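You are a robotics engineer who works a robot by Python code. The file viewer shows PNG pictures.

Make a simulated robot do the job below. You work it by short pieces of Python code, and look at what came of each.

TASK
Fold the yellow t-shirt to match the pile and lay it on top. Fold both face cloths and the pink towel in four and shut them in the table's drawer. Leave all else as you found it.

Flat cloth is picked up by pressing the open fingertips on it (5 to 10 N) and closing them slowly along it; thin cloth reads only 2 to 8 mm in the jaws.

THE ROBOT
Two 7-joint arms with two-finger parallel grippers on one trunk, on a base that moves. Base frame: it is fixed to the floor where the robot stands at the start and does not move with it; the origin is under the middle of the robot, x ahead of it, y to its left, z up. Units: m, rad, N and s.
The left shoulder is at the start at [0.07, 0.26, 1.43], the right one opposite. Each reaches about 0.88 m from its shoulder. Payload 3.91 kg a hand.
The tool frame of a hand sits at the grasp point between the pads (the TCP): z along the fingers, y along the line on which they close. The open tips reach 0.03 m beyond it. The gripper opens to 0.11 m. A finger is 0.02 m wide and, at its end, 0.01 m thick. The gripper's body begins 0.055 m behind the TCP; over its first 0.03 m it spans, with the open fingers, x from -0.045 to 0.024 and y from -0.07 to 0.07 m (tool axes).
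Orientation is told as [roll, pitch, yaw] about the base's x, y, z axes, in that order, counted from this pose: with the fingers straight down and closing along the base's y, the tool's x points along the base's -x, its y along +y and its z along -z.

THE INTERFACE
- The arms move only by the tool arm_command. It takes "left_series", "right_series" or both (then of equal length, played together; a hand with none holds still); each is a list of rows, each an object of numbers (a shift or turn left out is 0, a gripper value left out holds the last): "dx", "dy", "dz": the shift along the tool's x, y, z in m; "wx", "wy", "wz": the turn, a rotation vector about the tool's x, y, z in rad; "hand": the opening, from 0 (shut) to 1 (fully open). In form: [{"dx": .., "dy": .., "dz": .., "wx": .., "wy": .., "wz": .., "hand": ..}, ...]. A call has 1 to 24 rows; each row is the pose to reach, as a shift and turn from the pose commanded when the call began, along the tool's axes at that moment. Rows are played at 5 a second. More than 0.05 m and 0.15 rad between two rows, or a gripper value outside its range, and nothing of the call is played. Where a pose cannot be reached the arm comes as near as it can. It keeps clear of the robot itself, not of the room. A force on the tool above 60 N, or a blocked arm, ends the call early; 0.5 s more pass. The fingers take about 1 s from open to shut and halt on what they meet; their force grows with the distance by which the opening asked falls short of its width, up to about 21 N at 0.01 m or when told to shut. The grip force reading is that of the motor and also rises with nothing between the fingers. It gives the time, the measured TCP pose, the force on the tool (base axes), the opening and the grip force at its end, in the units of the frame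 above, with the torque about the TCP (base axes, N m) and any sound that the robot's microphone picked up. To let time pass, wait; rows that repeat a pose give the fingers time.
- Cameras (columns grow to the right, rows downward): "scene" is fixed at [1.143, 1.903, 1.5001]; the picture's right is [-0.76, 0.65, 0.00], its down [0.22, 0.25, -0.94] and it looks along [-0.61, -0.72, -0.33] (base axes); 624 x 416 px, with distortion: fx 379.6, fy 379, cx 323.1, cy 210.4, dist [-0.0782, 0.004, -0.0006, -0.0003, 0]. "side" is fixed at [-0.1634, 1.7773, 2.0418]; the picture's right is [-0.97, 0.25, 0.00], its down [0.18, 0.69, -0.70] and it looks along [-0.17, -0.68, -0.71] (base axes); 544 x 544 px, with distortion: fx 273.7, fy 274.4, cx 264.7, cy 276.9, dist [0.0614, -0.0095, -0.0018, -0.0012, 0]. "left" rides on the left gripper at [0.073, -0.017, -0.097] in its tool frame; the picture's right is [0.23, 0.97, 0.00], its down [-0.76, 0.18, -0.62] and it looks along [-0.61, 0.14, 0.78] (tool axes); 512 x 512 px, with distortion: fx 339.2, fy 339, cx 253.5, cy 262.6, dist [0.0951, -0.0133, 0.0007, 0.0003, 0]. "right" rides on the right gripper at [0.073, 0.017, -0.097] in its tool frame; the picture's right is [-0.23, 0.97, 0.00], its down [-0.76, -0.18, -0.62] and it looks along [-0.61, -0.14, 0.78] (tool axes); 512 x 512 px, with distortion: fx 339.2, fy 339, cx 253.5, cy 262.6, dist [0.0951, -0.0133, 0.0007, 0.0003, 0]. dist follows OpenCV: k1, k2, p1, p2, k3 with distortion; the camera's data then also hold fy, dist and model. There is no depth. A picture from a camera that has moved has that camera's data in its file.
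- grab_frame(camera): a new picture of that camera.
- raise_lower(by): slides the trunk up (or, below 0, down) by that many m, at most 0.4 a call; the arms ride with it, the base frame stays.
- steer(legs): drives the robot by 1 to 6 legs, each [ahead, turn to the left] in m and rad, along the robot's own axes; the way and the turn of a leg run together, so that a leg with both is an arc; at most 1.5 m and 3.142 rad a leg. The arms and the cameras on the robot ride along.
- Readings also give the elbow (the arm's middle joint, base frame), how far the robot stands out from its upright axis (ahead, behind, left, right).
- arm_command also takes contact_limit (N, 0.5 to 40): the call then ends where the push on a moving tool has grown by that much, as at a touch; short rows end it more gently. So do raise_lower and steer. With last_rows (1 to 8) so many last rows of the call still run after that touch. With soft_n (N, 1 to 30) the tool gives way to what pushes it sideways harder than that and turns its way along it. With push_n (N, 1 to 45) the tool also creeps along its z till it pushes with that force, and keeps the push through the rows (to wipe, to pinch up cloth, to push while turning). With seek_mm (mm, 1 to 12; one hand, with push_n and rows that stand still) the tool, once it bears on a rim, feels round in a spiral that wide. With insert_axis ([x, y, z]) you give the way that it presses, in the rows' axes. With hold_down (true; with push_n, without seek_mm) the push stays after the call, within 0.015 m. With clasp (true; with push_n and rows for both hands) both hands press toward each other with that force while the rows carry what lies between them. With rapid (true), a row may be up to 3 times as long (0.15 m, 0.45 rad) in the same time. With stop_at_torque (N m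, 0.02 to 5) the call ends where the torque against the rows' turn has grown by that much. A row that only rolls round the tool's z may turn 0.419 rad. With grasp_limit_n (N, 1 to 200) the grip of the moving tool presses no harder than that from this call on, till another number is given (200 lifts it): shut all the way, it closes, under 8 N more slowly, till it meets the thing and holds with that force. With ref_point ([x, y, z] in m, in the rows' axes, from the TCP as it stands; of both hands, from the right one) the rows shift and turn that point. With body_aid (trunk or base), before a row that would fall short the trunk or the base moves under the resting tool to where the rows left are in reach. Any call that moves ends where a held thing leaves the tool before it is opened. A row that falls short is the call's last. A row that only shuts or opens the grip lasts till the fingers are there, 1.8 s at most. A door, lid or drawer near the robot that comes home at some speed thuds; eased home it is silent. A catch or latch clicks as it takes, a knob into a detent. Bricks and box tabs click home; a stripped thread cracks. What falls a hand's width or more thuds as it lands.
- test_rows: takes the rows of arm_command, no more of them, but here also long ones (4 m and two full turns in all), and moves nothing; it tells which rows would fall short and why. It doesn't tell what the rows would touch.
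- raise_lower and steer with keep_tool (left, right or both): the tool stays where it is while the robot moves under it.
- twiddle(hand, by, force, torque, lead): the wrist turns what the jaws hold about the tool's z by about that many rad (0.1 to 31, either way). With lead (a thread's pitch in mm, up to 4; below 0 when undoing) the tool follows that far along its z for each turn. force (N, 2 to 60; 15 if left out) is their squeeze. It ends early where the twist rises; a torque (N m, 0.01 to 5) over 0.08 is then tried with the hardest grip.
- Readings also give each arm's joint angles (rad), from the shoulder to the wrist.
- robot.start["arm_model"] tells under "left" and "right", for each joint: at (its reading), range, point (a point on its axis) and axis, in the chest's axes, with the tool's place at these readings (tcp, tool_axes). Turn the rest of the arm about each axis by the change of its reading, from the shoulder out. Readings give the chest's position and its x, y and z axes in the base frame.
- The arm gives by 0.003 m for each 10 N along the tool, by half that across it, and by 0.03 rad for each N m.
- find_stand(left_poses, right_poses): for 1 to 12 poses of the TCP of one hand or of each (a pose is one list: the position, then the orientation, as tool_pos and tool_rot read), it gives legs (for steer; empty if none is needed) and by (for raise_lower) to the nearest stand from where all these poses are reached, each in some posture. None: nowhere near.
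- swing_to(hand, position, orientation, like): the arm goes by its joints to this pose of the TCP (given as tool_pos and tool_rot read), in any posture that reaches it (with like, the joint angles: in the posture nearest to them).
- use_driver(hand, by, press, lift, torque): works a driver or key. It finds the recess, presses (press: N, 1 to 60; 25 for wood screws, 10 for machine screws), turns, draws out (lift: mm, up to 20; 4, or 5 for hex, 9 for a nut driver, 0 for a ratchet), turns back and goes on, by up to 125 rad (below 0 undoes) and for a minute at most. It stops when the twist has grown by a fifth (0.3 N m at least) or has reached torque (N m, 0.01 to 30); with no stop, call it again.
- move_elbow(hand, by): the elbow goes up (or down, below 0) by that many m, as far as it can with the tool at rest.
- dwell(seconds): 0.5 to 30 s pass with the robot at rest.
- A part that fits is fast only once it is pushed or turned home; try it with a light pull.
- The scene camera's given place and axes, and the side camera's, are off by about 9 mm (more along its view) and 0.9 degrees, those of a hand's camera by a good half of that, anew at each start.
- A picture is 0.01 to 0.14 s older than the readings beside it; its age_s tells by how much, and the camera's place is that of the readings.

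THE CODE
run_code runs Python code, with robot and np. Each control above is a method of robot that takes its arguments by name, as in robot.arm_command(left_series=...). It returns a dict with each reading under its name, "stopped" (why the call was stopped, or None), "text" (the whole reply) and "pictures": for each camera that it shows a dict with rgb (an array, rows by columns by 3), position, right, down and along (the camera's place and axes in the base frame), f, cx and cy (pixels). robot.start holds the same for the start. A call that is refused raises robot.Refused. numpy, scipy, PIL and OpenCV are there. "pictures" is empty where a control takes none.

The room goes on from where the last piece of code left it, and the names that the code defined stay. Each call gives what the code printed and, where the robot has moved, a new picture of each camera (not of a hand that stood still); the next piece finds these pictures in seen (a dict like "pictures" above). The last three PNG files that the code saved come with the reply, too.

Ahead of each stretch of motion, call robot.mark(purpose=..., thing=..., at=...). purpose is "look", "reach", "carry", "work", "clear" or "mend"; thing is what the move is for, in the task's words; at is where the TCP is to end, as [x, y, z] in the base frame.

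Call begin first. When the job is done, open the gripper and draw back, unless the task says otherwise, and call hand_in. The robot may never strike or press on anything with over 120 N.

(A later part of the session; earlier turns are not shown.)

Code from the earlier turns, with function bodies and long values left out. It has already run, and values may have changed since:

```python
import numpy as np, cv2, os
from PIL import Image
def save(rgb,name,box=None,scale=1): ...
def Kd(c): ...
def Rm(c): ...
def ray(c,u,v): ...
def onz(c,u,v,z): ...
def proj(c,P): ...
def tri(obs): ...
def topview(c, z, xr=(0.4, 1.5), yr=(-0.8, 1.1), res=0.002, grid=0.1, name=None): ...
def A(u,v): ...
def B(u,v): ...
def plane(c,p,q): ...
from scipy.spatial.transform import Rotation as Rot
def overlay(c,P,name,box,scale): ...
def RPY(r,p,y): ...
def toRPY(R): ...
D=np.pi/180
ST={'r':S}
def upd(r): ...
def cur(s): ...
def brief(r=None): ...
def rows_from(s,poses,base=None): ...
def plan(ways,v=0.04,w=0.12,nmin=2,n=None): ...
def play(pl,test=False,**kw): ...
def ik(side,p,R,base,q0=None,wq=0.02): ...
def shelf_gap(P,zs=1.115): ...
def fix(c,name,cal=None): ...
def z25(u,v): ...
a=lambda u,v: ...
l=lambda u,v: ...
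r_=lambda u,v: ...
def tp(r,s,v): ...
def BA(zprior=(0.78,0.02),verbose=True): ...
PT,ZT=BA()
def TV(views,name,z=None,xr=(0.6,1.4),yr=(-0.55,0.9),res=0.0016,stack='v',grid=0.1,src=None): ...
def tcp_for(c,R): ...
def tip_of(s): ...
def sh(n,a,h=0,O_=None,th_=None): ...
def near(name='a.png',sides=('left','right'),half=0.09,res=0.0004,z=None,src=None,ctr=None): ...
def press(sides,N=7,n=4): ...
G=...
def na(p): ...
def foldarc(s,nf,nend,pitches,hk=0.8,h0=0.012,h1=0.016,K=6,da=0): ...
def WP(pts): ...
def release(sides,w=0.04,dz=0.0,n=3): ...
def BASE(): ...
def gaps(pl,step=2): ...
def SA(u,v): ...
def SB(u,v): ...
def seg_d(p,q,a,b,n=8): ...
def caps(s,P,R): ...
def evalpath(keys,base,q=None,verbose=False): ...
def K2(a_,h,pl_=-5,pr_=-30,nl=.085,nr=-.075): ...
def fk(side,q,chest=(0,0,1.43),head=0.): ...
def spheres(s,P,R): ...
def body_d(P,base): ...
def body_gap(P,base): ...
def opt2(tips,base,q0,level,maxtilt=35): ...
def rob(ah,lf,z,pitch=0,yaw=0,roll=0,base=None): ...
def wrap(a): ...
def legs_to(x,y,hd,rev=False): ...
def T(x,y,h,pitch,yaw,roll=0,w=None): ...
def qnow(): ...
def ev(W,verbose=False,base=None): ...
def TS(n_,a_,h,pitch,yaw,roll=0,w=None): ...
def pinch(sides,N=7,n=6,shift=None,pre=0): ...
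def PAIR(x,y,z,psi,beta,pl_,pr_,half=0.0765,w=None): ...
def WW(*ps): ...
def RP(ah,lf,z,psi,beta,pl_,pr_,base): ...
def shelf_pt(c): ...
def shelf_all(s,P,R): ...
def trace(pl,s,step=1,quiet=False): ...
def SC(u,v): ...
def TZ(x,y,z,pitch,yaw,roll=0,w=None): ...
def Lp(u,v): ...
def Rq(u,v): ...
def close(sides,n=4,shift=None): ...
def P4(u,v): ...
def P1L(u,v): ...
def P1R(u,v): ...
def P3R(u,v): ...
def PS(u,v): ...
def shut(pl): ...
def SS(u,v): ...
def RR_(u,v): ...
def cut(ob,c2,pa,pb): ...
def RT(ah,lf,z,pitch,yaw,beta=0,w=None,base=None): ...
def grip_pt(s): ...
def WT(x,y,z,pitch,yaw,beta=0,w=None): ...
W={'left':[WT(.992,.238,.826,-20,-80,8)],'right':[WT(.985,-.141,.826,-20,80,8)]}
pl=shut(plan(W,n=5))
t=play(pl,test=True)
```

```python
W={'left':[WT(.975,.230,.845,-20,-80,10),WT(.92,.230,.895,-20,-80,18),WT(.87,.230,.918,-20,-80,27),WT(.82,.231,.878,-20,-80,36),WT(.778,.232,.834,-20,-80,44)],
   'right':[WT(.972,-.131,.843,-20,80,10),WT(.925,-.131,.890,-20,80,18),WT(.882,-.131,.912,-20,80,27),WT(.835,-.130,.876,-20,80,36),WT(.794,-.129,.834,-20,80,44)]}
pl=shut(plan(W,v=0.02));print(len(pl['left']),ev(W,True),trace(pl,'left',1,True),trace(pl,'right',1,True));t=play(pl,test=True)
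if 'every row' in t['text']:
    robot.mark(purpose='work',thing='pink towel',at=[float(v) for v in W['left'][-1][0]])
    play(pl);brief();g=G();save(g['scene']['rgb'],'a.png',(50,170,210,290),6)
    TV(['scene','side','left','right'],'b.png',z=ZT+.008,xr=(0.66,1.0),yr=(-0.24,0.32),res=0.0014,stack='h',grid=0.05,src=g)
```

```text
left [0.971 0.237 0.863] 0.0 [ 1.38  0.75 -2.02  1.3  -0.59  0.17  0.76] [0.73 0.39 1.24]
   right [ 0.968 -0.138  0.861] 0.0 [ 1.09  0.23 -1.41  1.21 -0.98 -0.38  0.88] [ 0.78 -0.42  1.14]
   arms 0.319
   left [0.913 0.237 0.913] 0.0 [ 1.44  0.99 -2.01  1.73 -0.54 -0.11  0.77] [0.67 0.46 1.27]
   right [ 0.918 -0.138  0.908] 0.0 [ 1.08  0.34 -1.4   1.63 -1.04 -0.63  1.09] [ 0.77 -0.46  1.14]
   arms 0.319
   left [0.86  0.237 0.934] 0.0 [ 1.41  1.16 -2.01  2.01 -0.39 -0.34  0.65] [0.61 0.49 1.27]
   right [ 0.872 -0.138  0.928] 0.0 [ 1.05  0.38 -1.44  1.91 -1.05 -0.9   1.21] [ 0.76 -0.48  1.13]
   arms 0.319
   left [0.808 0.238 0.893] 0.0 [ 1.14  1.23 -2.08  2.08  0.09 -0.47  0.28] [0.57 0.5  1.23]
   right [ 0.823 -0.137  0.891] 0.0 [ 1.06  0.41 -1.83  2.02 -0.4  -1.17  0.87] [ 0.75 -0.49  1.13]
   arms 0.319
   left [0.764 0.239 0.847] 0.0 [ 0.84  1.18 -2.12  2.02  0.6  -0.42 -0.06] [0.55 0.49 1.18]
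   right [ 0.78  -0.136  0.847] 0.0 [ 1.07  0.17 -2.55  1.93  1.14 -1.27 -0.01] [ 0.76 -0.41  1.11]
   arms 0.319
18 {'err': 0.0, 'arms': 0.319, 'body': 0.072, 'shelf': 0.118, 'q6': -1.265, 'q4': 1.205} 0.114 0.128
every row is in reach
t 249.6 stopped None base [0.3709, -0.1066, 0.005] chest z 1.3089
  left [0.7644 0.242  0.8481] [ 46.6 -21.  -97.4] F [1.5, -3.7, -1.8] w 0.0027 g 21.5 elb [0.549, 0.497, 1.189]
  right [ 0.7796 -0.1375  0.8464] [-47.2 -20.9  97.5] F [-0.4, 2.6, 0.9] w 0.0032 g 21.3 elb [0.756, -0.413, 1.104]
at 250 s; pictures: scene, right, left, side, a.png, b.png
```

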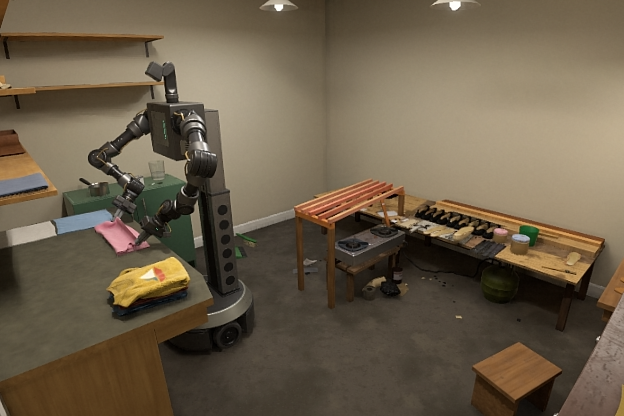

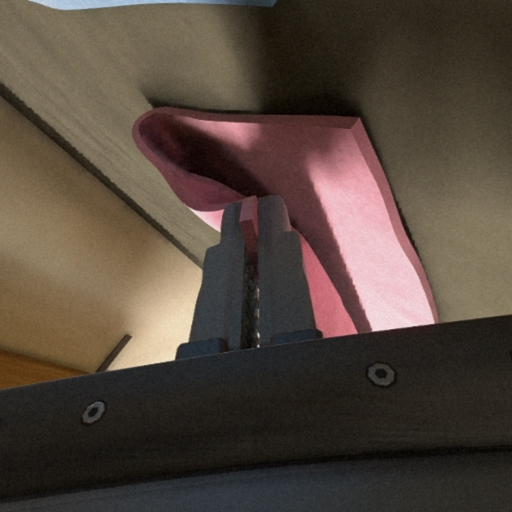

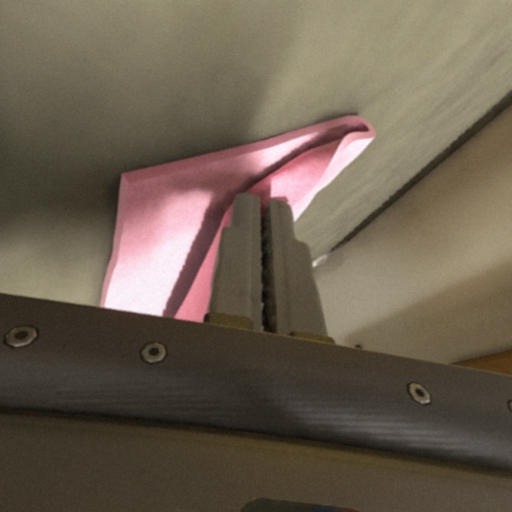

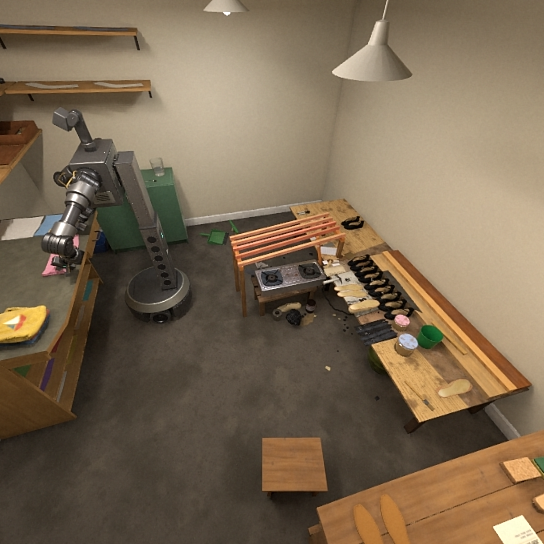

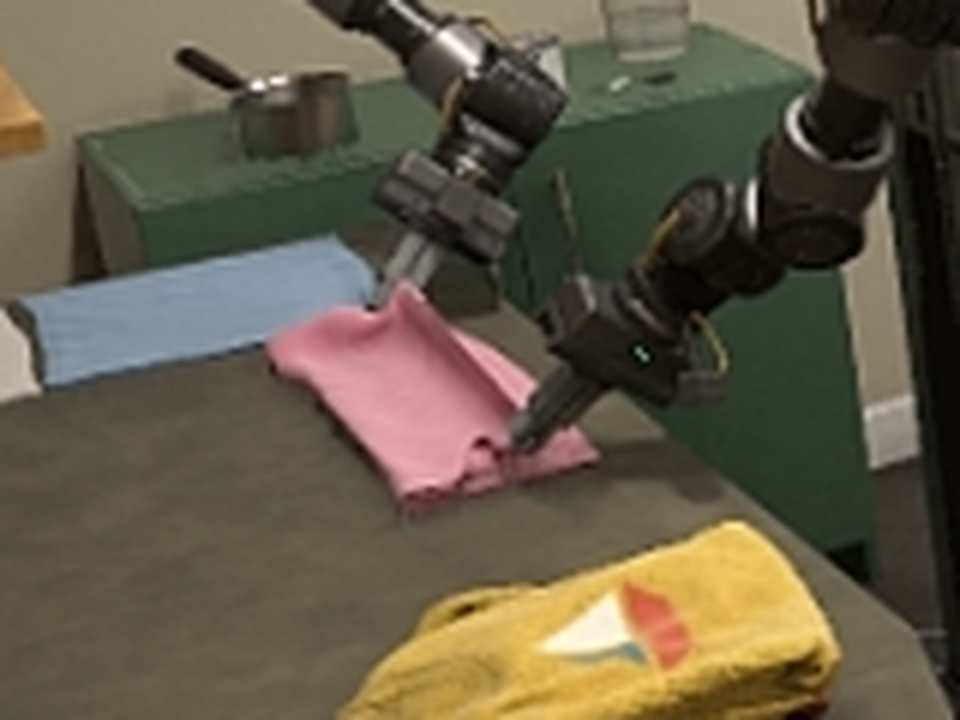

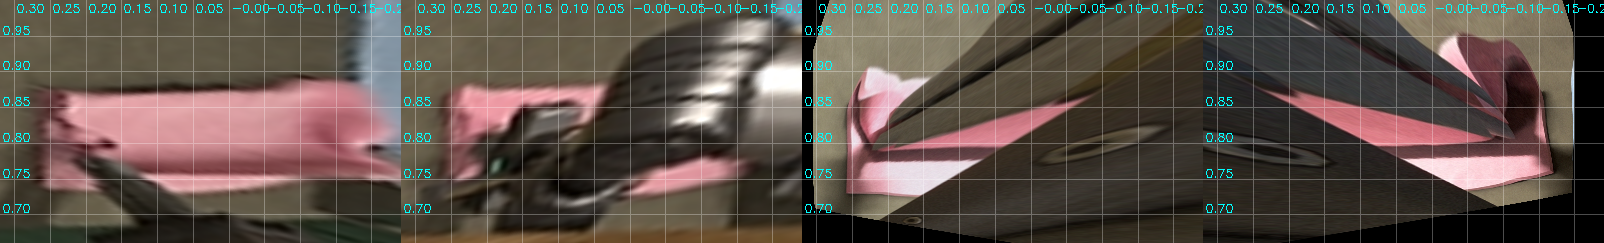

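```python
brief()
V=G('scene','side','left','right')
```

```text
t 249.6 stopped None base [0.3709, -0.1066, 0.005] chest z 1.3089
  left [0.7644 0.242  0.8481] [ 46.6 -21.  -97.4] F [1.5, -3.7, -1.8] w 0.0027 g 21.5 elb [0.549, 0.497, 1.189]
  right [ 0.7796 -0.1375  0.8464] [-47.2 -20.9  97.5] F [-0.4, 2.6, 0.9] w 0.0032 g 21.3 elb [0.756, -0.413, 1.104]
at 250 s; pictures: none, as the robot has not moved
```

```python
Image.fromarray(np.hstack([V['left']['rgb'],V['right']['rgb']])).save('a.png')
save(V['scene']['rgb'],'b.png',scale=2)
save(V['side']['rgb'],'c.png',scale=2)
```

```text
at 250 s; pictures: a.png, b.png, c.png
```

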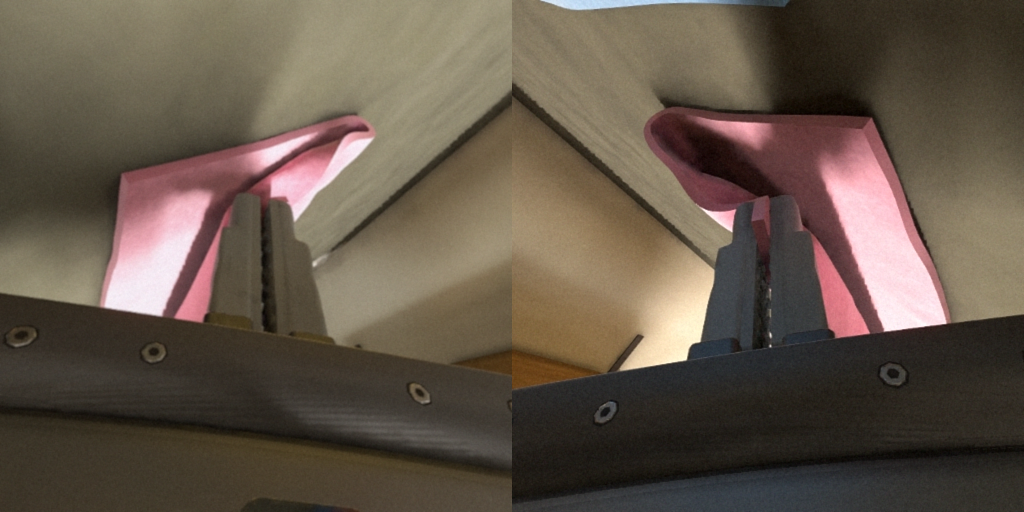

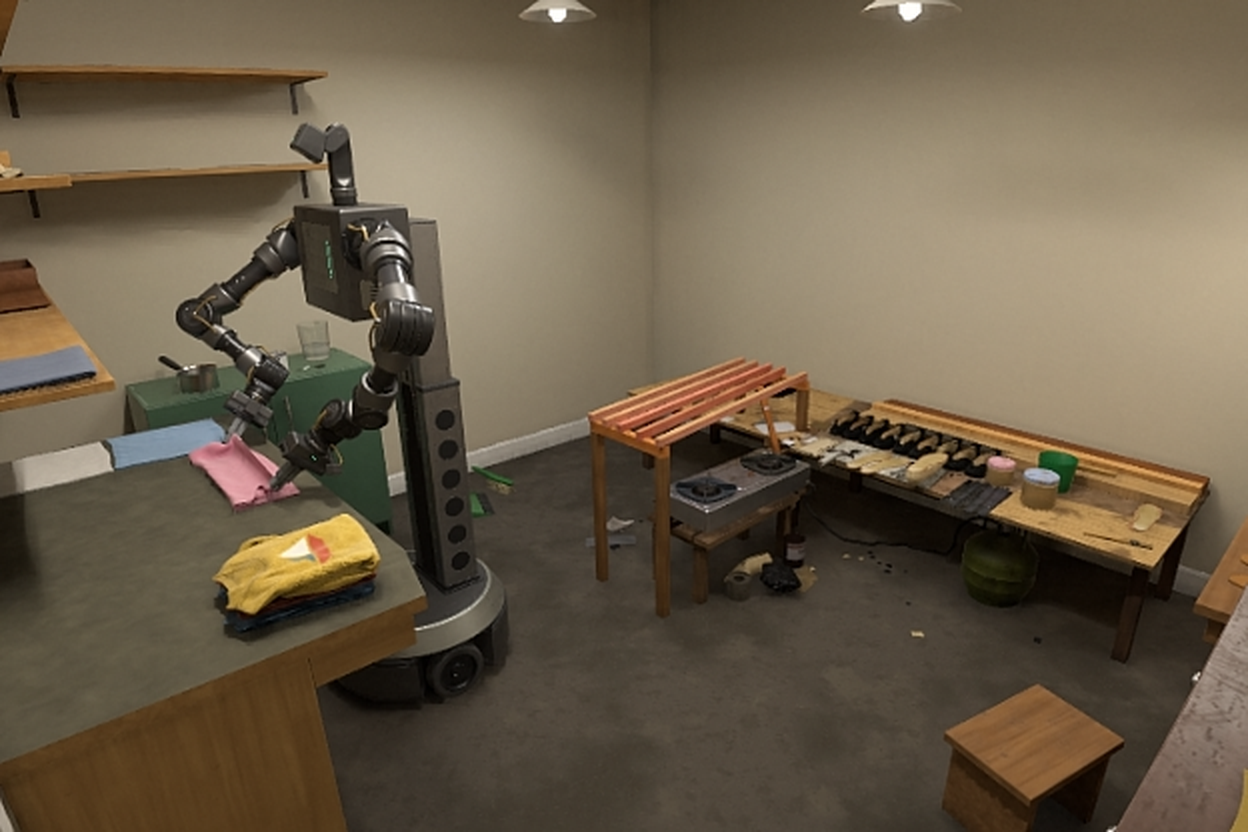

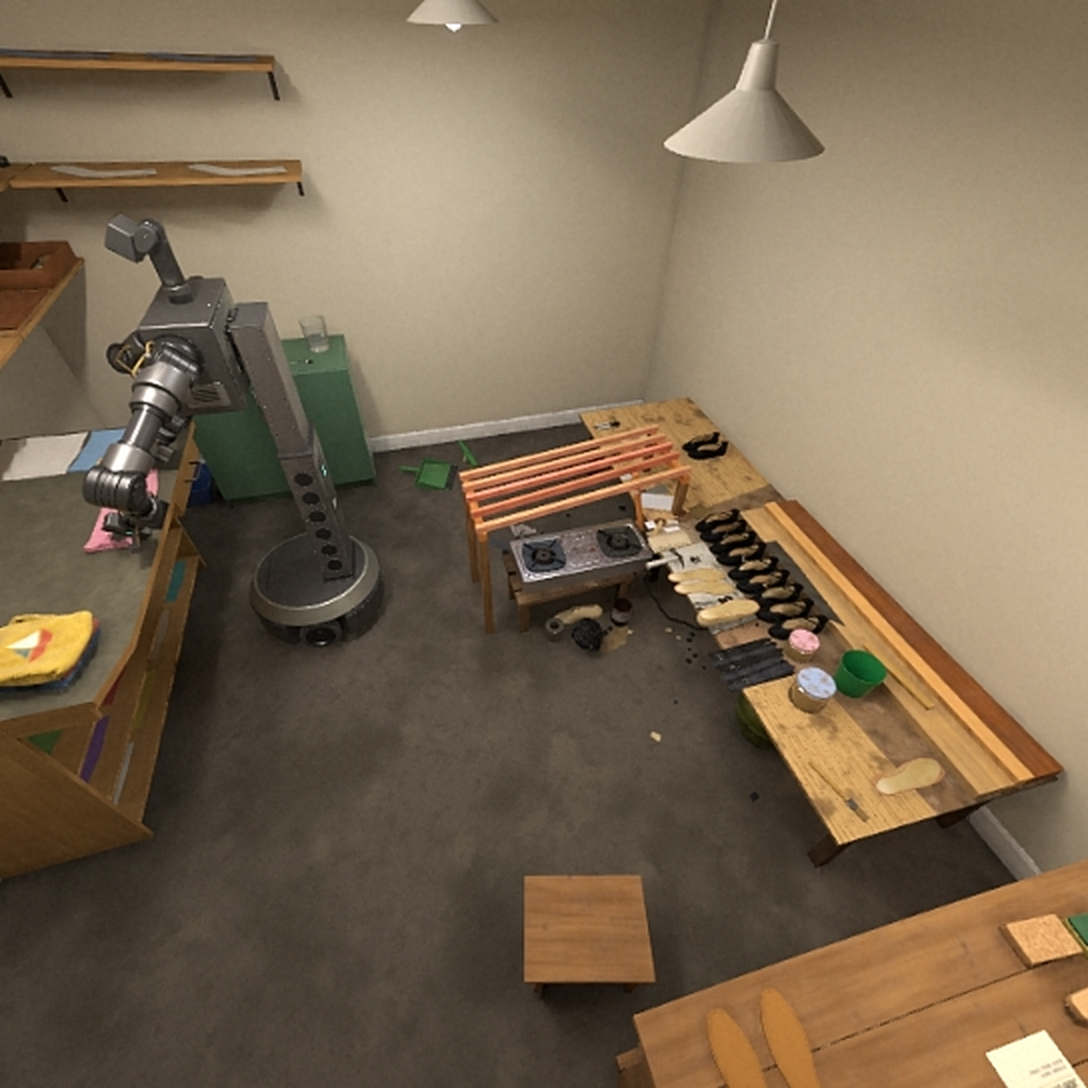

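```python
p1=shut(plan({'left':[WT(.768,.231,.831,-20,-80,46)],'right':[WT(.785,-.130,.831,-20,80,46)]},v=0.01,n=3))
play(p1,test=True)
robot.mark(purpose='work',thing='pink towel',at=[float(v) for v in p1['left'][-1][0]])
play(p1)
print(tip_of('left'),tip_of('right'))
robot.mark(purpose='clear',thing='pink towel',at=[0.72,0.26,0.93])
release(['left','right'],w=0.03,dz=0.004,n=4)
p2=plan({'left':[WT(.745,.243,.858,-20,-80,46,0.035),WT(.74,.25,.93,-20,-60,30,0.04)],'right':[WT(.762,-.142,.858,-20,80,46,0.035),WT(.76,-.16,.93,-20,60,30,0.04)]},v=0.03)
r=play(p2,test=True)
if 'every row' in r['text']: play(p2)
brief()
V=G('scene','side','left','right')
TV(['scene','side','left','right'],'a.png',xr=(0.62,1.05),yr=(-0.3,0.4),res=0.001,src=V,grid=0.05)
```

```text
every row is in reach
[0.77613406 0.23529339 0.82140723] [ 0.79317251 -0.13433343  0.8228617 ]
right hand would fall short: row 6, 7 (row 6: the arm would meet the robot's body; short by 0.009 m and 0.052 rad; another posture of the arm reaches the last pose; with body_aid the robot looks for a place from which the rows are in reach)
t 252.2 stopped None base [0.3709, -0.1066, 0.005] chest z 1.3094
  left [0.7532 0.2375 0.8466] [ 49.4 -20.5 -98.2] F [1.5, -2.4, -2.1] w 0.0297 g 0.1 elb [0.545, 0.494, 1.177]
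  right [ 0.7707 -0.1371  0.8475] [-49.4 -20.8  98.3] F [-0.4, 1.0, 0.7] w 0.0302 g 0.1 elb [0.734, -0.409, 1.073]
at 252 s; pictures: scene, right, left, side, a.png
```

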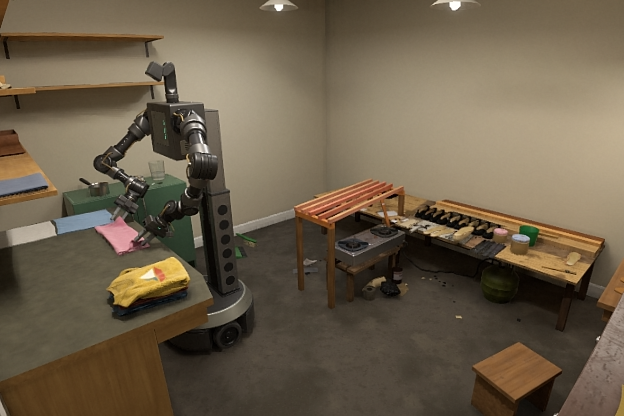

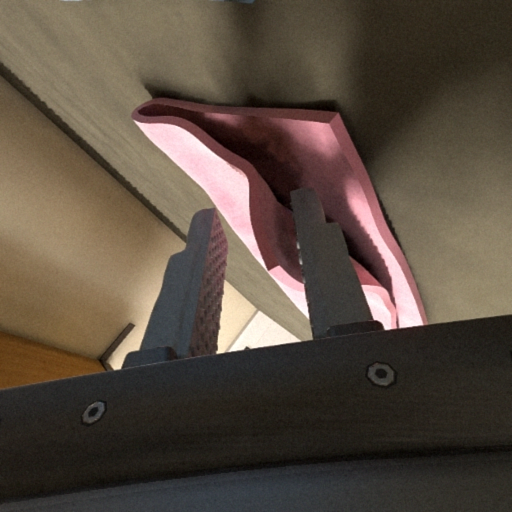

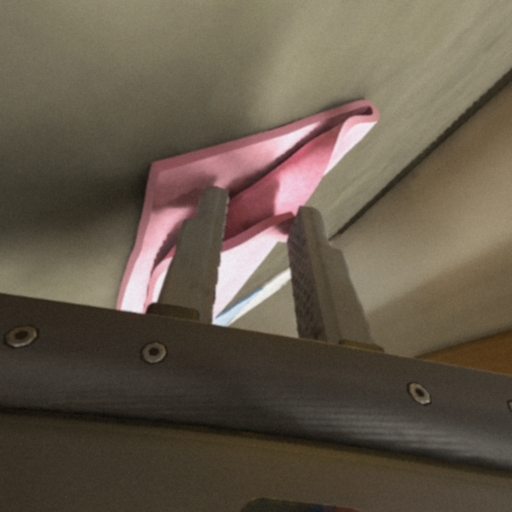

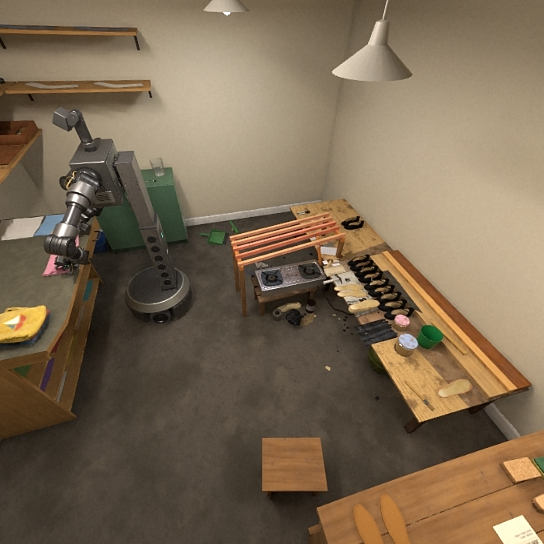

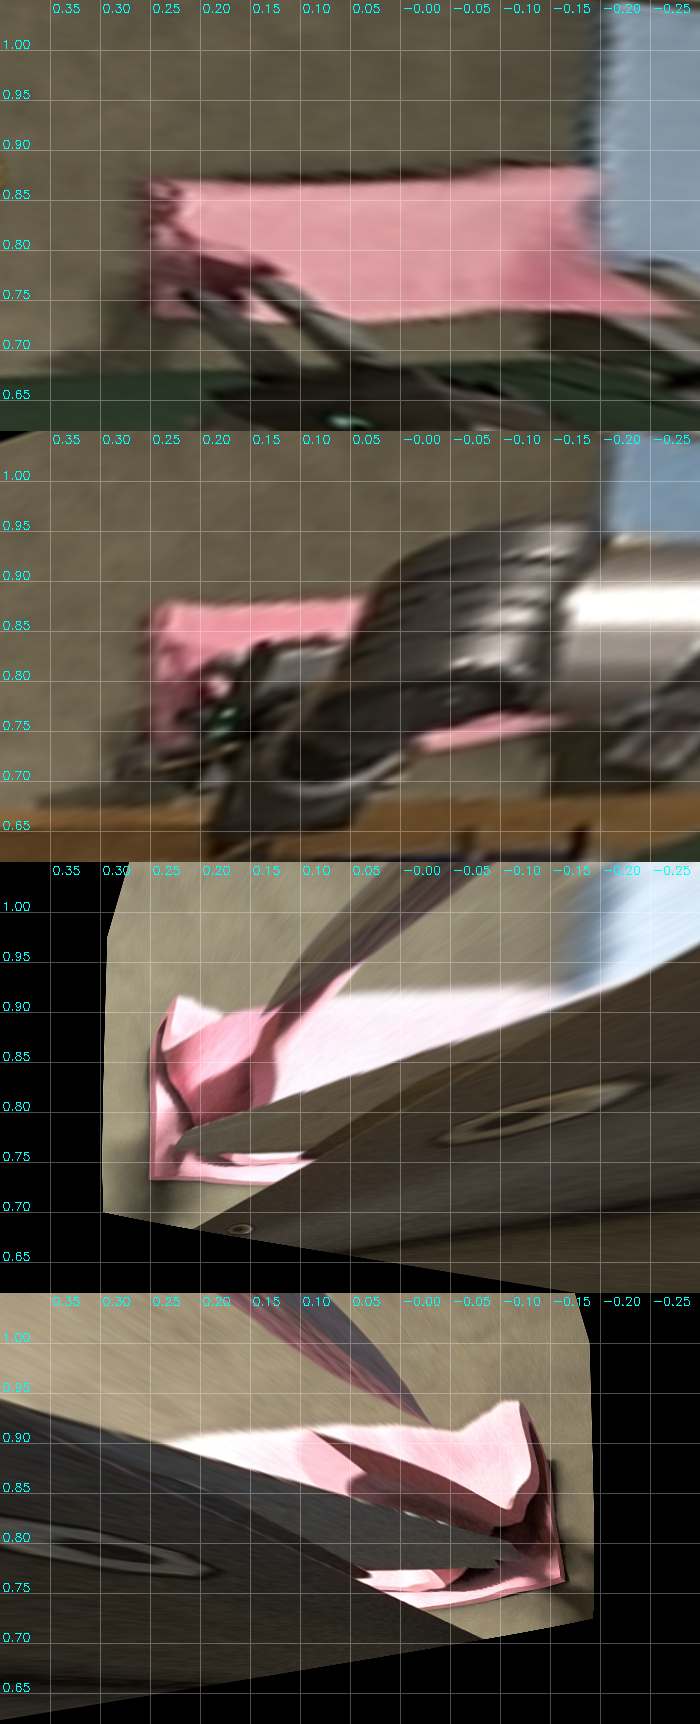

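```python
ims=[]
for k,b in (('left',(100,80,400,340)),('right',(120,80,420,340))):
    ims.append(np.array(Image.fromarray(V[k]['rgb']).crop(b).resize((750,650),Image.LANCZOS)))
Image.fromarray(np.hstack(ims)).save('a.png')
save(V['scene']['rgb'],'b.png',box=(70,190,180,270),scale=9)
print(qnow())
```

```text
{'left': [0.77, 1.18, -2.11, 2.028, 0.698, -0.412, -0.145], 'right': [0.962, 0.162, -2.515, 1.915, 1.449, -1.22, -0.372]}
at 252 s; pictures: a.png, b.png
```

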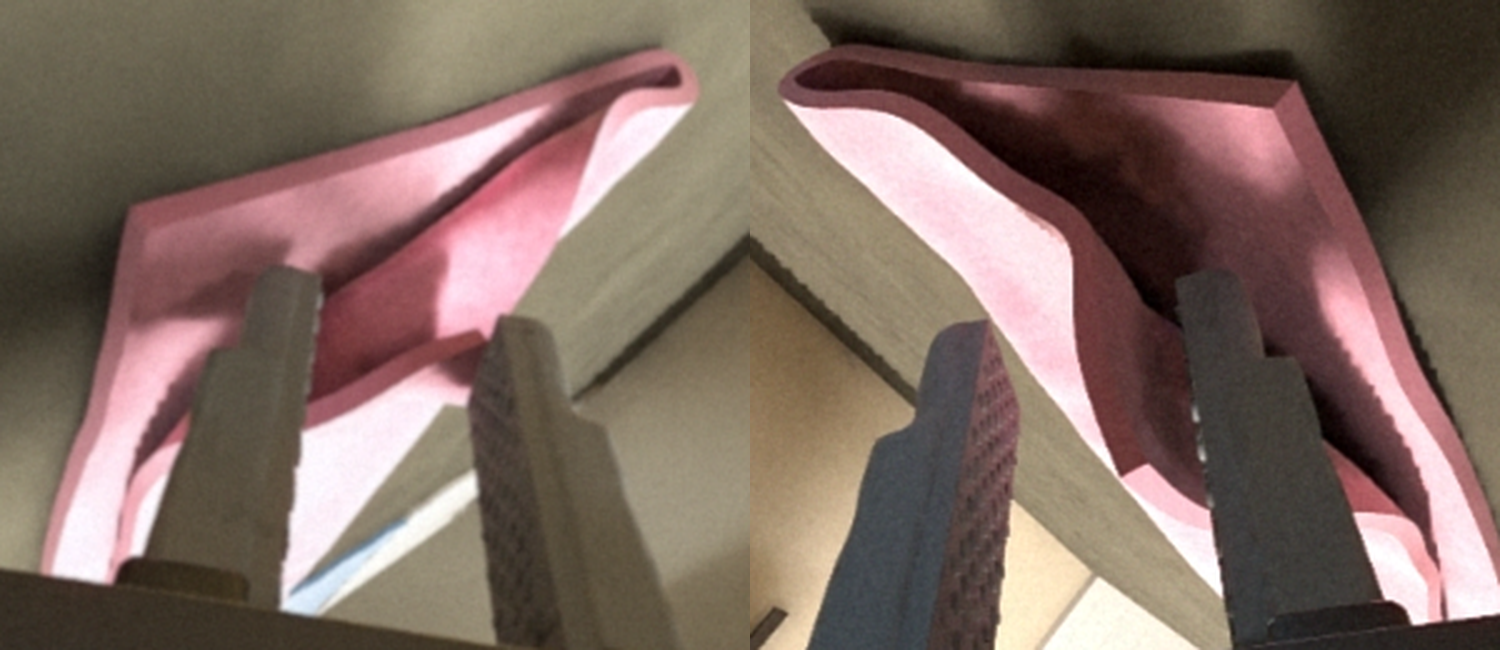

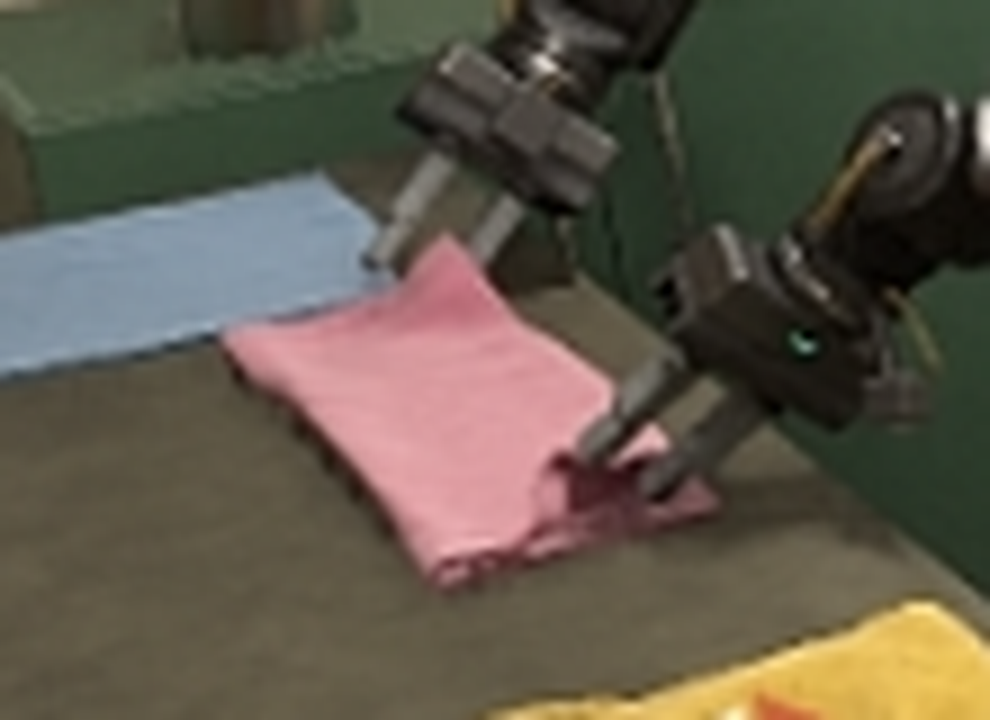

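```python
p2=plan({'left':[WT(.755,.262,.838,-20,-80,46,0.03),WT(.755,.30,.87,-22,-75,40,0.035),WT(.77,.30,.93,-20,-60,25,0.04)],
         'right':[WT(.774,-.161,.838,-20,80,46,0.03),WT(.775,-.20,.87,-22,75,40,0.035),WT(.79,-.21,.93,-20,60,25,0.04)]},v=0.03)
r=play(p2,test=True)
if 'every row' in r['text']:
    robot.mark(purpose='clear',thing='pink towel',at=[float(v) for v in p2['left'][-1][0]])
    play(p2)
brief();print(qnow())
V=G('scene','side','left','right')
TV(['scene','side','left','right'],'a.png',xr=(0.62,1.05),yr=(-0.3,0.4),res=0.001,src=V,grid=0.05)
```

```text
right hand would fall short: row 6, 7, 8 (row 6: the arm can't take that pose from this posture; short by 0.006 m and 0.035 rad; another posture of the arm reaches the last pose; with body_aid the robot looks for a place from which the rows are in reach)
t 252.2 stopped None base [0.3709, -0.1066, 0.005] chest z 1.3094
  left [0.7532 0.2375 0.8466] [ 49.4 -20.5 -98.2] F [1.5, -2.4, -2.1] w 0.0297 g 0.1 elb [0.545, 0.494, 1.177]
  right [ 0.7707 -0.1371  0.8475] [-49.4 -20.8  98.3] F [-0.4, 1.0, 0.7] w 0.0302 g 0.1 elb [0.734, -0.409, 1.073]
{'left': [0.77, 1.18, -2.11, 2.028, 0.698, -0.412, -0.145], 'right': [0.962, 0.162, -2.515, 1.915, 1.449, -1.22, -0.372]}
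at 252 s; pictures: scene, side, a.png
```

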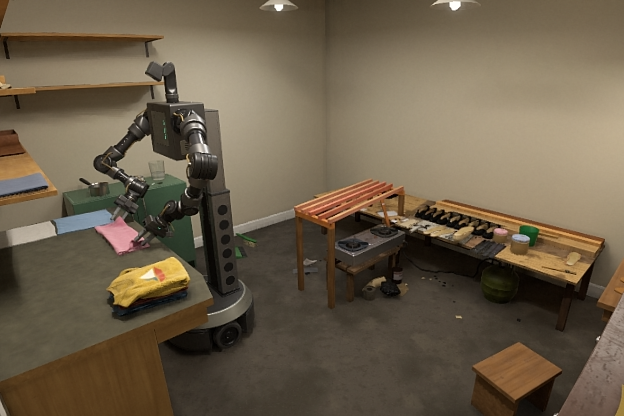

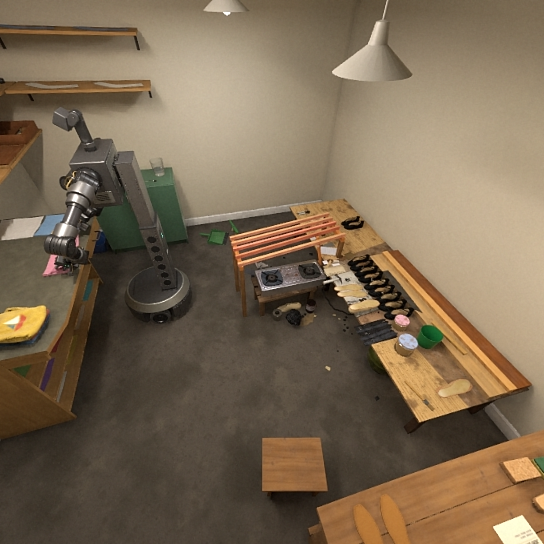

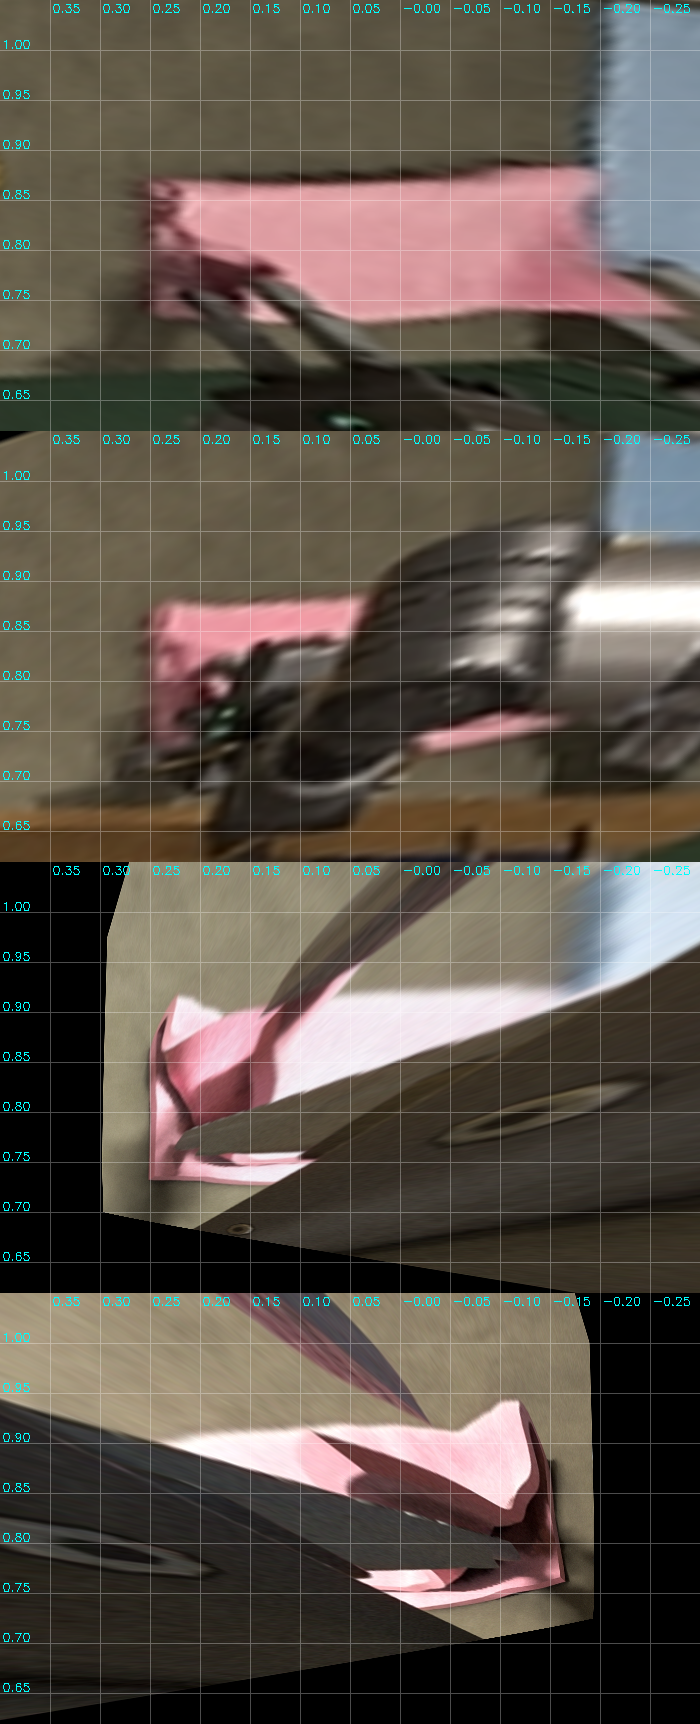

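```python
for s in ('left','right'):
    print(s,[ (j['range']) for j in robot.start['arm_model'][s]['joints']] if 'joints' in robot.start['arm_model'][s] else robot.start['arm_model'][s])
trace(p2,'right')
```

```text
left {'at': [0.19687, -0.09338, -0.4407, 1.5029, 0.00192, -1.71932, 0.44872], 'range': [[-1.15192, 2.96706], [-0.40143, 2.56563], [-2.56563, 2.56563], [0.03491, 2.51327], [-1.46608, 1.46608], [-2.00713, 2.00713], [-3.00197, 3.00197]], 'point': [[0.0698, 0.1879, 0.0001], [0.0698, 0.2603, 0.0001], [0.0919, 0.2497, -0.1108], [0.1708, 0.2118, -0.3627], [0.3816, 0.11, -0.3587], [0.4507, 0.0768, -0.3471], [0.4508, 0.0768, -0.4021]], 'axis': [[0.0, -1.0, 0.0001], [0.9807, 0.0, 0.1957], [-0.1948, 0.0933, 0.9764], [-0.4348, -0.9005, -0.0007], [-0.1348, 0.0643, 0.9888], [-0.4331, -0.9013, -0.0004], [-0.0014, 0.0003, 1.0]], 'slides': [False, False, False, False, False, False, False], 'tcp': [0.451, 0.0768, -0.5371], 'tool_axes': [[-1.0, -0.0008, -0.0014], [-0.0008, 1.0, -0.0003], [0.0014, -0.0003, -1.0]]}
right {'at': [0.11397, 0.05114, 0.33214, 1.65457, 0.05044, -1.77901, -0.38415], 'range': [[-1.15192, 2.96706], [-0.40143, 2.56563], [-2.56563, 2.56563], [0.03491, 2.51327], [-1.46608, 1.46608], [-2.00713, 2.00713], [-3.00197, 3.00197]], 'point': [[0.0698, -0.1876, 0.0001], [0.0698, -0.26, 0.0001], [0.0827, -0.2658, -0.1125], [0.1419, -0.2895, -0.3715], [0.3624, -0.3662, -0.3538], [0.4327, -0.3947, -0.3378], [0.4327, -0.3947, -0.3928]], 'axis': [[0.0, -1.0, 0.0001], [-0.9935, 0.0, -0.1138], [0.1137, -0.0511, -0.9922], [-0.3295, -0.9441, 0.0109], [0.1917, -0.0782, -0.9783], [-0.3757, -0.9267, 0.0005], [0.0001, -0.0005, -1.0]], 'slides': [False, False, False, False, False, False, False], 'tcp': [0.4327, -0.3948, -0.5278], 'tool_axes': [[-1.0, 0.0011, -0.0001], [0.0011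, 1.0, -0.0005], [0.0001, -0.0005, -1.0]]}
   right [ 0.765 -0.149  0.848] 0.0 [ 0.86  0.26 -2.37  1.95  1.45 -1.14 -0.54] [ 0.707 -0.441  1.049] gap 0.323
   right [ 0.76  -0.171  0.851] 0.0 [ 0.82  0.34 -2.33  2.01  1.45 -1.09 -0.6 ] [ 0.694 -0.468  1.046] gap 0.337
   right [ 0.76  -0.196  0.867] 0.0 [ 0.88  0.42 -2.36  2.11  1.39 -1.08 -0.49] [ 0.702 -0.498  1.067] gap 0.326
   right [ 0.762 -0.208  0.886] 0.0 [ 0.95  0.47 -2.37  2.2   1.33 -1.11 -0.38] [ 0.711 -0.516  1.089] gap 0.313
   right [ 0.765 -0.212  0.903] 0.0 [ 1.02  0.48 -2.38  2.26  1.24 -1.21 -0.21] [ 0.725 -0.521  1.111] gap 0.297
   right [ 0.77  -0.215  0.92 ] 0.0 [ 1.35  0.42 -2.55  2.31  0.65 -1.29  0.66] [ 0.78  -0.503  1.206] gap 0.24
   right [ 0.775 -0.216  0.937] 0.0 [ 1.63  0.2  -2.55  2.33 -0.34 -1.22  1.94] [ 0.816 -0.423  1.305] gap 0.222
   right [ 0.779 -0.216  0.946] 0.0 [ 1.69  0.15 -2.55  2.34 -0.45 -1.16  2.15] [ 0.818 -0.405  1.328] gap 0.229
   right [ 0.779 -0.216  0.946] 0.0 [ 1.69  0.15 -2.55  2.34 -0.45 -1.16  2.15] [ 0.818 -0.405  1.328] gap 0.229
at 252 s; pictures: none, as the robot has not moved
```

```python
p2=plan({'left':[WT(.755,.262,.836,-20,-80,46,0.03),WT(.757,.30,.85,-22,-78,43,0.035)],
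         'right':[WT(.774,-.161,.836,-20,80,46,0.03),WT(.778,-.195,.85,-22,78,43,0.035)]},v=0.025)
r=play(p2,test=True)
if 'every row' in r['text']:
    robot.mark(purpose='clear',thing='pink towel',at=[float(v) for v in p2['left'][-1][0]+[0,0,.1]])
    play(p2)
    upd(robot.raise_lower(by=0.10))
brief();print(qnow())
V=G('scene','side','left','right')
TV(['scene','side','left','right'],'a.png',xr=(0.62,1.05),yr=(-0.3,0.4),res=0.001,src=V,grid=0.05)
```

```text
every row is in reach
t 255.6 stopped None base [0.3709, -0.1066, 0.005] chest z 1.4078
  left [0.7426 0.3077 0.9618] [ 46.9 -24.1 -97.2] F [1.4, -2.2, -1.9] w 0.0337 g 0.1 elb [0.506, 0.519, 1.327]
  right [ 0.7642 -0.202   0.9621] [-46.5 -23.9  97. ] F [0.0, 1.0, 0.8] w 0.0352 g 0.0 elb [0.68, -0.529, 1.162]
{'left': [0.846, 1.363, -2.115, 1.974, 0.536, -0.176, 0.024], 'right': [0.827, 0.508, -2.227, 2.107, 1.173, -1.033, -0.435]}
at 256 s; pictures: scene, right, left, side, a.png
```

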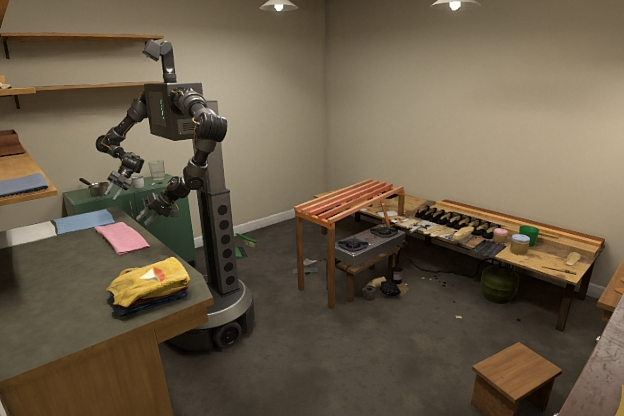

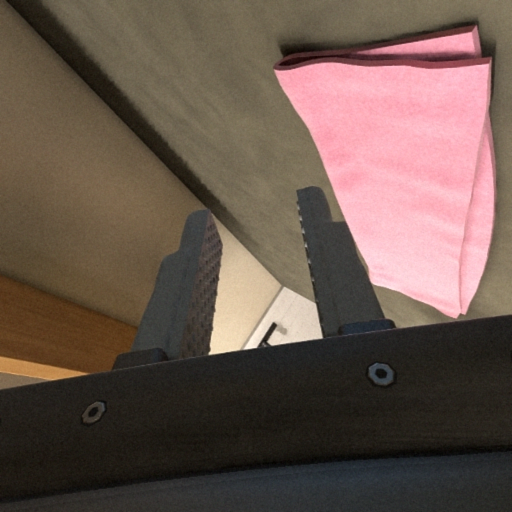

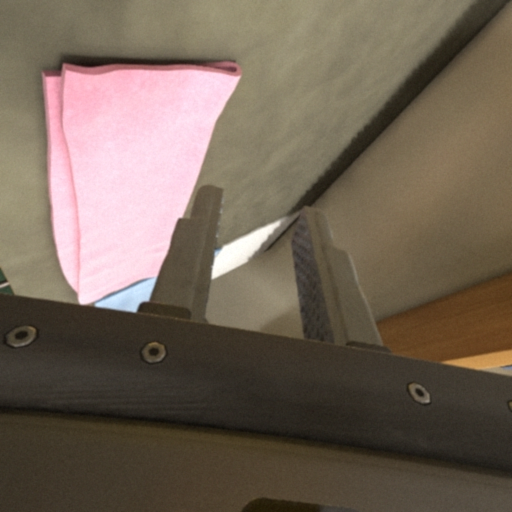

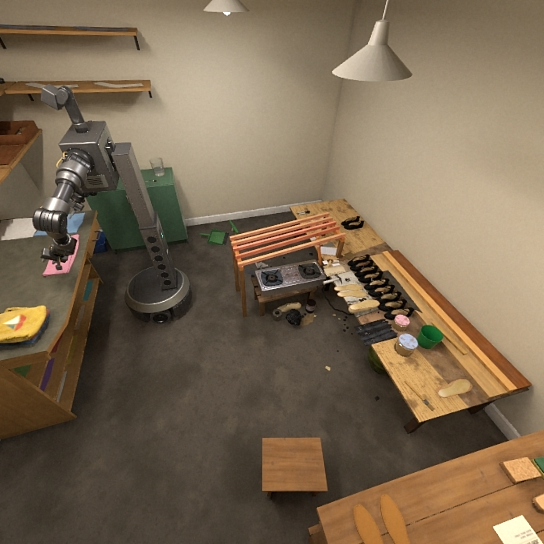

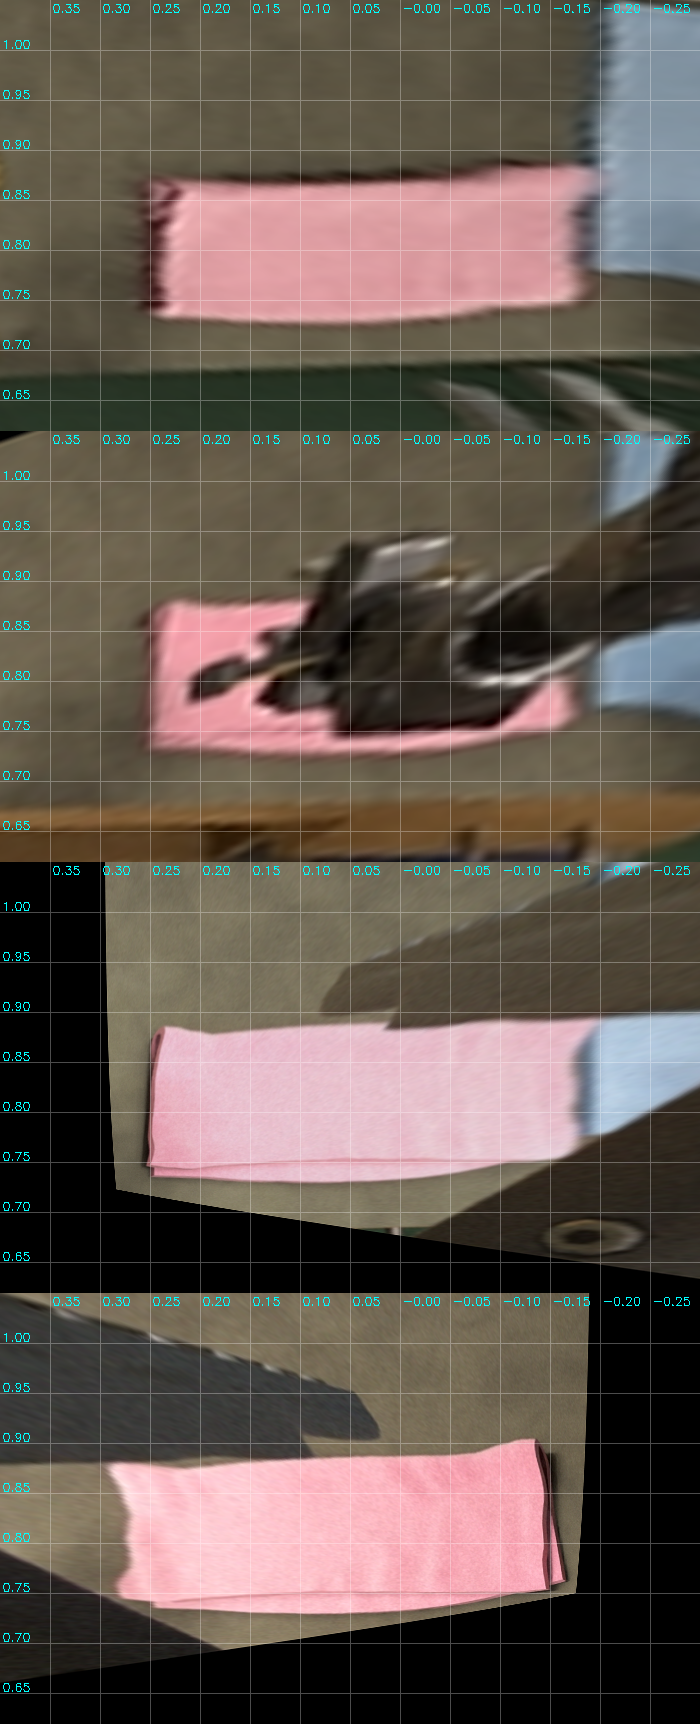

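```python
cR=fix(V['right'],'right');cL=fix(V['left'],'left')
print('right end: lower near corner',onz(cR,473,30,ZT+.004),'upper near corner',onz(cR,489,63,ZT+.009),'fold',onz(cR,277,68,ZT+.014),'lower mid',onz(cR,390,46,ZT+.004),'upper mid',onz(cR,390,65,ZT+.009))
print('left end: lower',onz(cL,44,75,ZT+.004),'upper',onz(cL,65,68,ZT+.009),'fold',onz(cL,240,72,ZT+.012),'mid',onz(cL,150,69,ZT+.009))
def XT(x,y,h,pitch,th,w=None,yaw=0):
    """fingertip centre at (x,y,ZT+h); closing along y; th>0: fingers point to +y"""
    R=Rot.from_euler('z',yaw*D).as_matrix()@Rot.from_euler('x',th*D).as_matrix()@RPY(0,pitch*D,0)
    R0=RPY(0,pitch*D,0); off=R@R0.T@tcp_for([0,0,0],R0)
    return (np.array([x,y,ZT+h])+off,R,w)
Wl=[XT(.80,.10,.13,-15,-15,.045),XT(.812,-.125,.06,-10,3,.045),XT(.812,-.125,.015,-10,3,.045)]
Wr=[T(.82,-.33,.17,-25,45,w=.04),T(.88,-.43,.17,-25,5,w=.04),T(.89,-.44,.17,-25,0,w=.04)]
Wl2=[XT(.812,-.075,.05,-12,0),XT(.811,-.015,.105,-15,-10),XT(.81,.047,.125,-15,-20),XT(.809,.11,.09,-15,-32),XT(.808,.17,.047,-15,-42),XT(.808,.20,.03,-15,-46)]
for cz in (1.408,1.3):
    b=list(BASE());b[3]=cz
    print(cz,ev({'left':Wl+Wl2,'right':Wr+[Wr[-1]]*6},cz==1.408,base=b))
pl=plan({'left':Wl,'right':Wr})
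play(pl,test=True)
```

```text
right end: lower near corner [ 0.76308327 -0.1637314   0.80456497] upper near corner [ 0.75228735 -0.15091095  0.80956497] fold [ 0.88751122 -0.14585105  0.81456497] lower mid [ 0.80487693 -0.15594631  0.80456497] upper mid [ 0.80266376 -0.14838876  0.80956497]
left end: lower [0.73621704 0.24809739 0.80456497] upper [0.74484464 0.25632515 0.80956497] fold [0.87284162 0.24747193 0.81256497] mid [0.79572123 0.2530404  0.80956497]
   left [0.8   0.108 0.961] 0.0 [ 1.28  0.76 -1.99  2.04 -0.69 -0.59  2.62] [0.72 0.39 1.31]
   right [ 0.816 -0.334  1.001] 0.0 [ 0.14  0.17 -0.33  2.09  1.17 -1.99 -1.48] [ 0.52 -0.42  1.04]
   arms 0.338
   left [ 0.815 -0.127  0.891] 0.0 [ 1.13 -0.13 -1.89  1.28 -1.22 -0.52  2.98] [0.77 0.08 1.24]
   right [ 0.875 -0.43   1.001] 0.0 [ 0.24  0.28 -0.31  1.93  1.3  -1.81 -1.  ] [ 0.56 -0.46  1.06]
   arms 0.178
   left [ 0.815 -0.127  0.846] 0.0 [ 1.06 -0.15 -1.95  1.13 -1.09 -0.52  2.87] [0.76 0.07 1.22]
   right [ 0.885 -0.44   1.001] 0.0 [ 0.26  0.29 -0.32  1.89  1.31 -1.79 -0.92] [ 0.57 -0.46  1.06]
   arms 0.194
   left [ 0.814 -0.075  0.882] 0.0 [ 1.13  0.04 -1.93  1.47 -1.11 -0.6   2.97] [0.78 0.14 1.24]
   right [ 0.885 -0.44   1.001] 0.0 [ 0.26  0.29 -0.32  1.89  1.31 -1.79 -0.92] [ 0.57 -0.46  1.06]
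   arms 0.241
   left [ 0.811 -0.01   0.936] 0.0 [ 1.2   0.36 -1.88  1.85 -0.98 -0.68  2.91] [0.77 0.26 1.27]
   right [ 0.885 -0.44   1.001] 0.0 [ 0.26  0.29 -0.32  1.89  1.31 -1.79 -0.92] [ 0.57 -0.46  1.06]
   arms 0.301
   left [0.81  0.058 0.955] 0.0 [ 1.17  0.69 -1.84  1.98 -0.7  -0.58  2.59] [0.72 0.37 1.28]
   right [ 0.885 -0.44   1.001] 0.0 [ 0.26  0.29 -0.32  1.89  1.31 -1.79 -0.92] [ 0.57 -0.46  1.06]
   arms 0.378
   left [0.809 0.126 0.917] 0.0 [ 1.01  0.91 -1.84  1.83 -0.33 -0.24  2.22] [0.65 0.44 1.27]
   right [ 0.885 -0.44   1.001] 0.0 [ 0.26  0.29 -0.32  1.89  1.31 -1.79 -0.92] [ 0.57 -0.46  1.06]
   arms 0.41
   left [0.808 0.191 0.871] 0.0 [ 0.87  0.96 -1.84  1.55 -0.13  0.18  2.09] [0.62 0.45 1.25]
   right [ 0.885 -0.44   1.001] 0.0 [ 0.26  0.29 -0.32  1.89  1.31 -1.79 -0.92] [ 0.57 -0.46  1.06]
   arms 0.41
   left [0.808 0.222 0.852] 0.0 [ 0.81  0.96 -1.83  1.38 -0.06  0.38  2.07] [0.61 0.45 1.24]
   right [ 0.885 -0.44   1.001] 0.0 [ 0.26  0.29 -0.32  1.89  1.31 -1.79 -0.92] [ 0.57 -0.46  1.06]
   arms 0.41
1.408 {'err': 0.0, 'arms': 0.178, 'body': 0.031, 'shelf': 0.205, 'q6': -1.987, 'q4': 1.134}
1.3 {'err': 0.041, 'arms': 0.175, 'body': 0.032, 'shelf': 0.206, 'q6': -1.987, 'q4': 1.365}
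every row is in reach
at 256 s; pictures: scene, side
```

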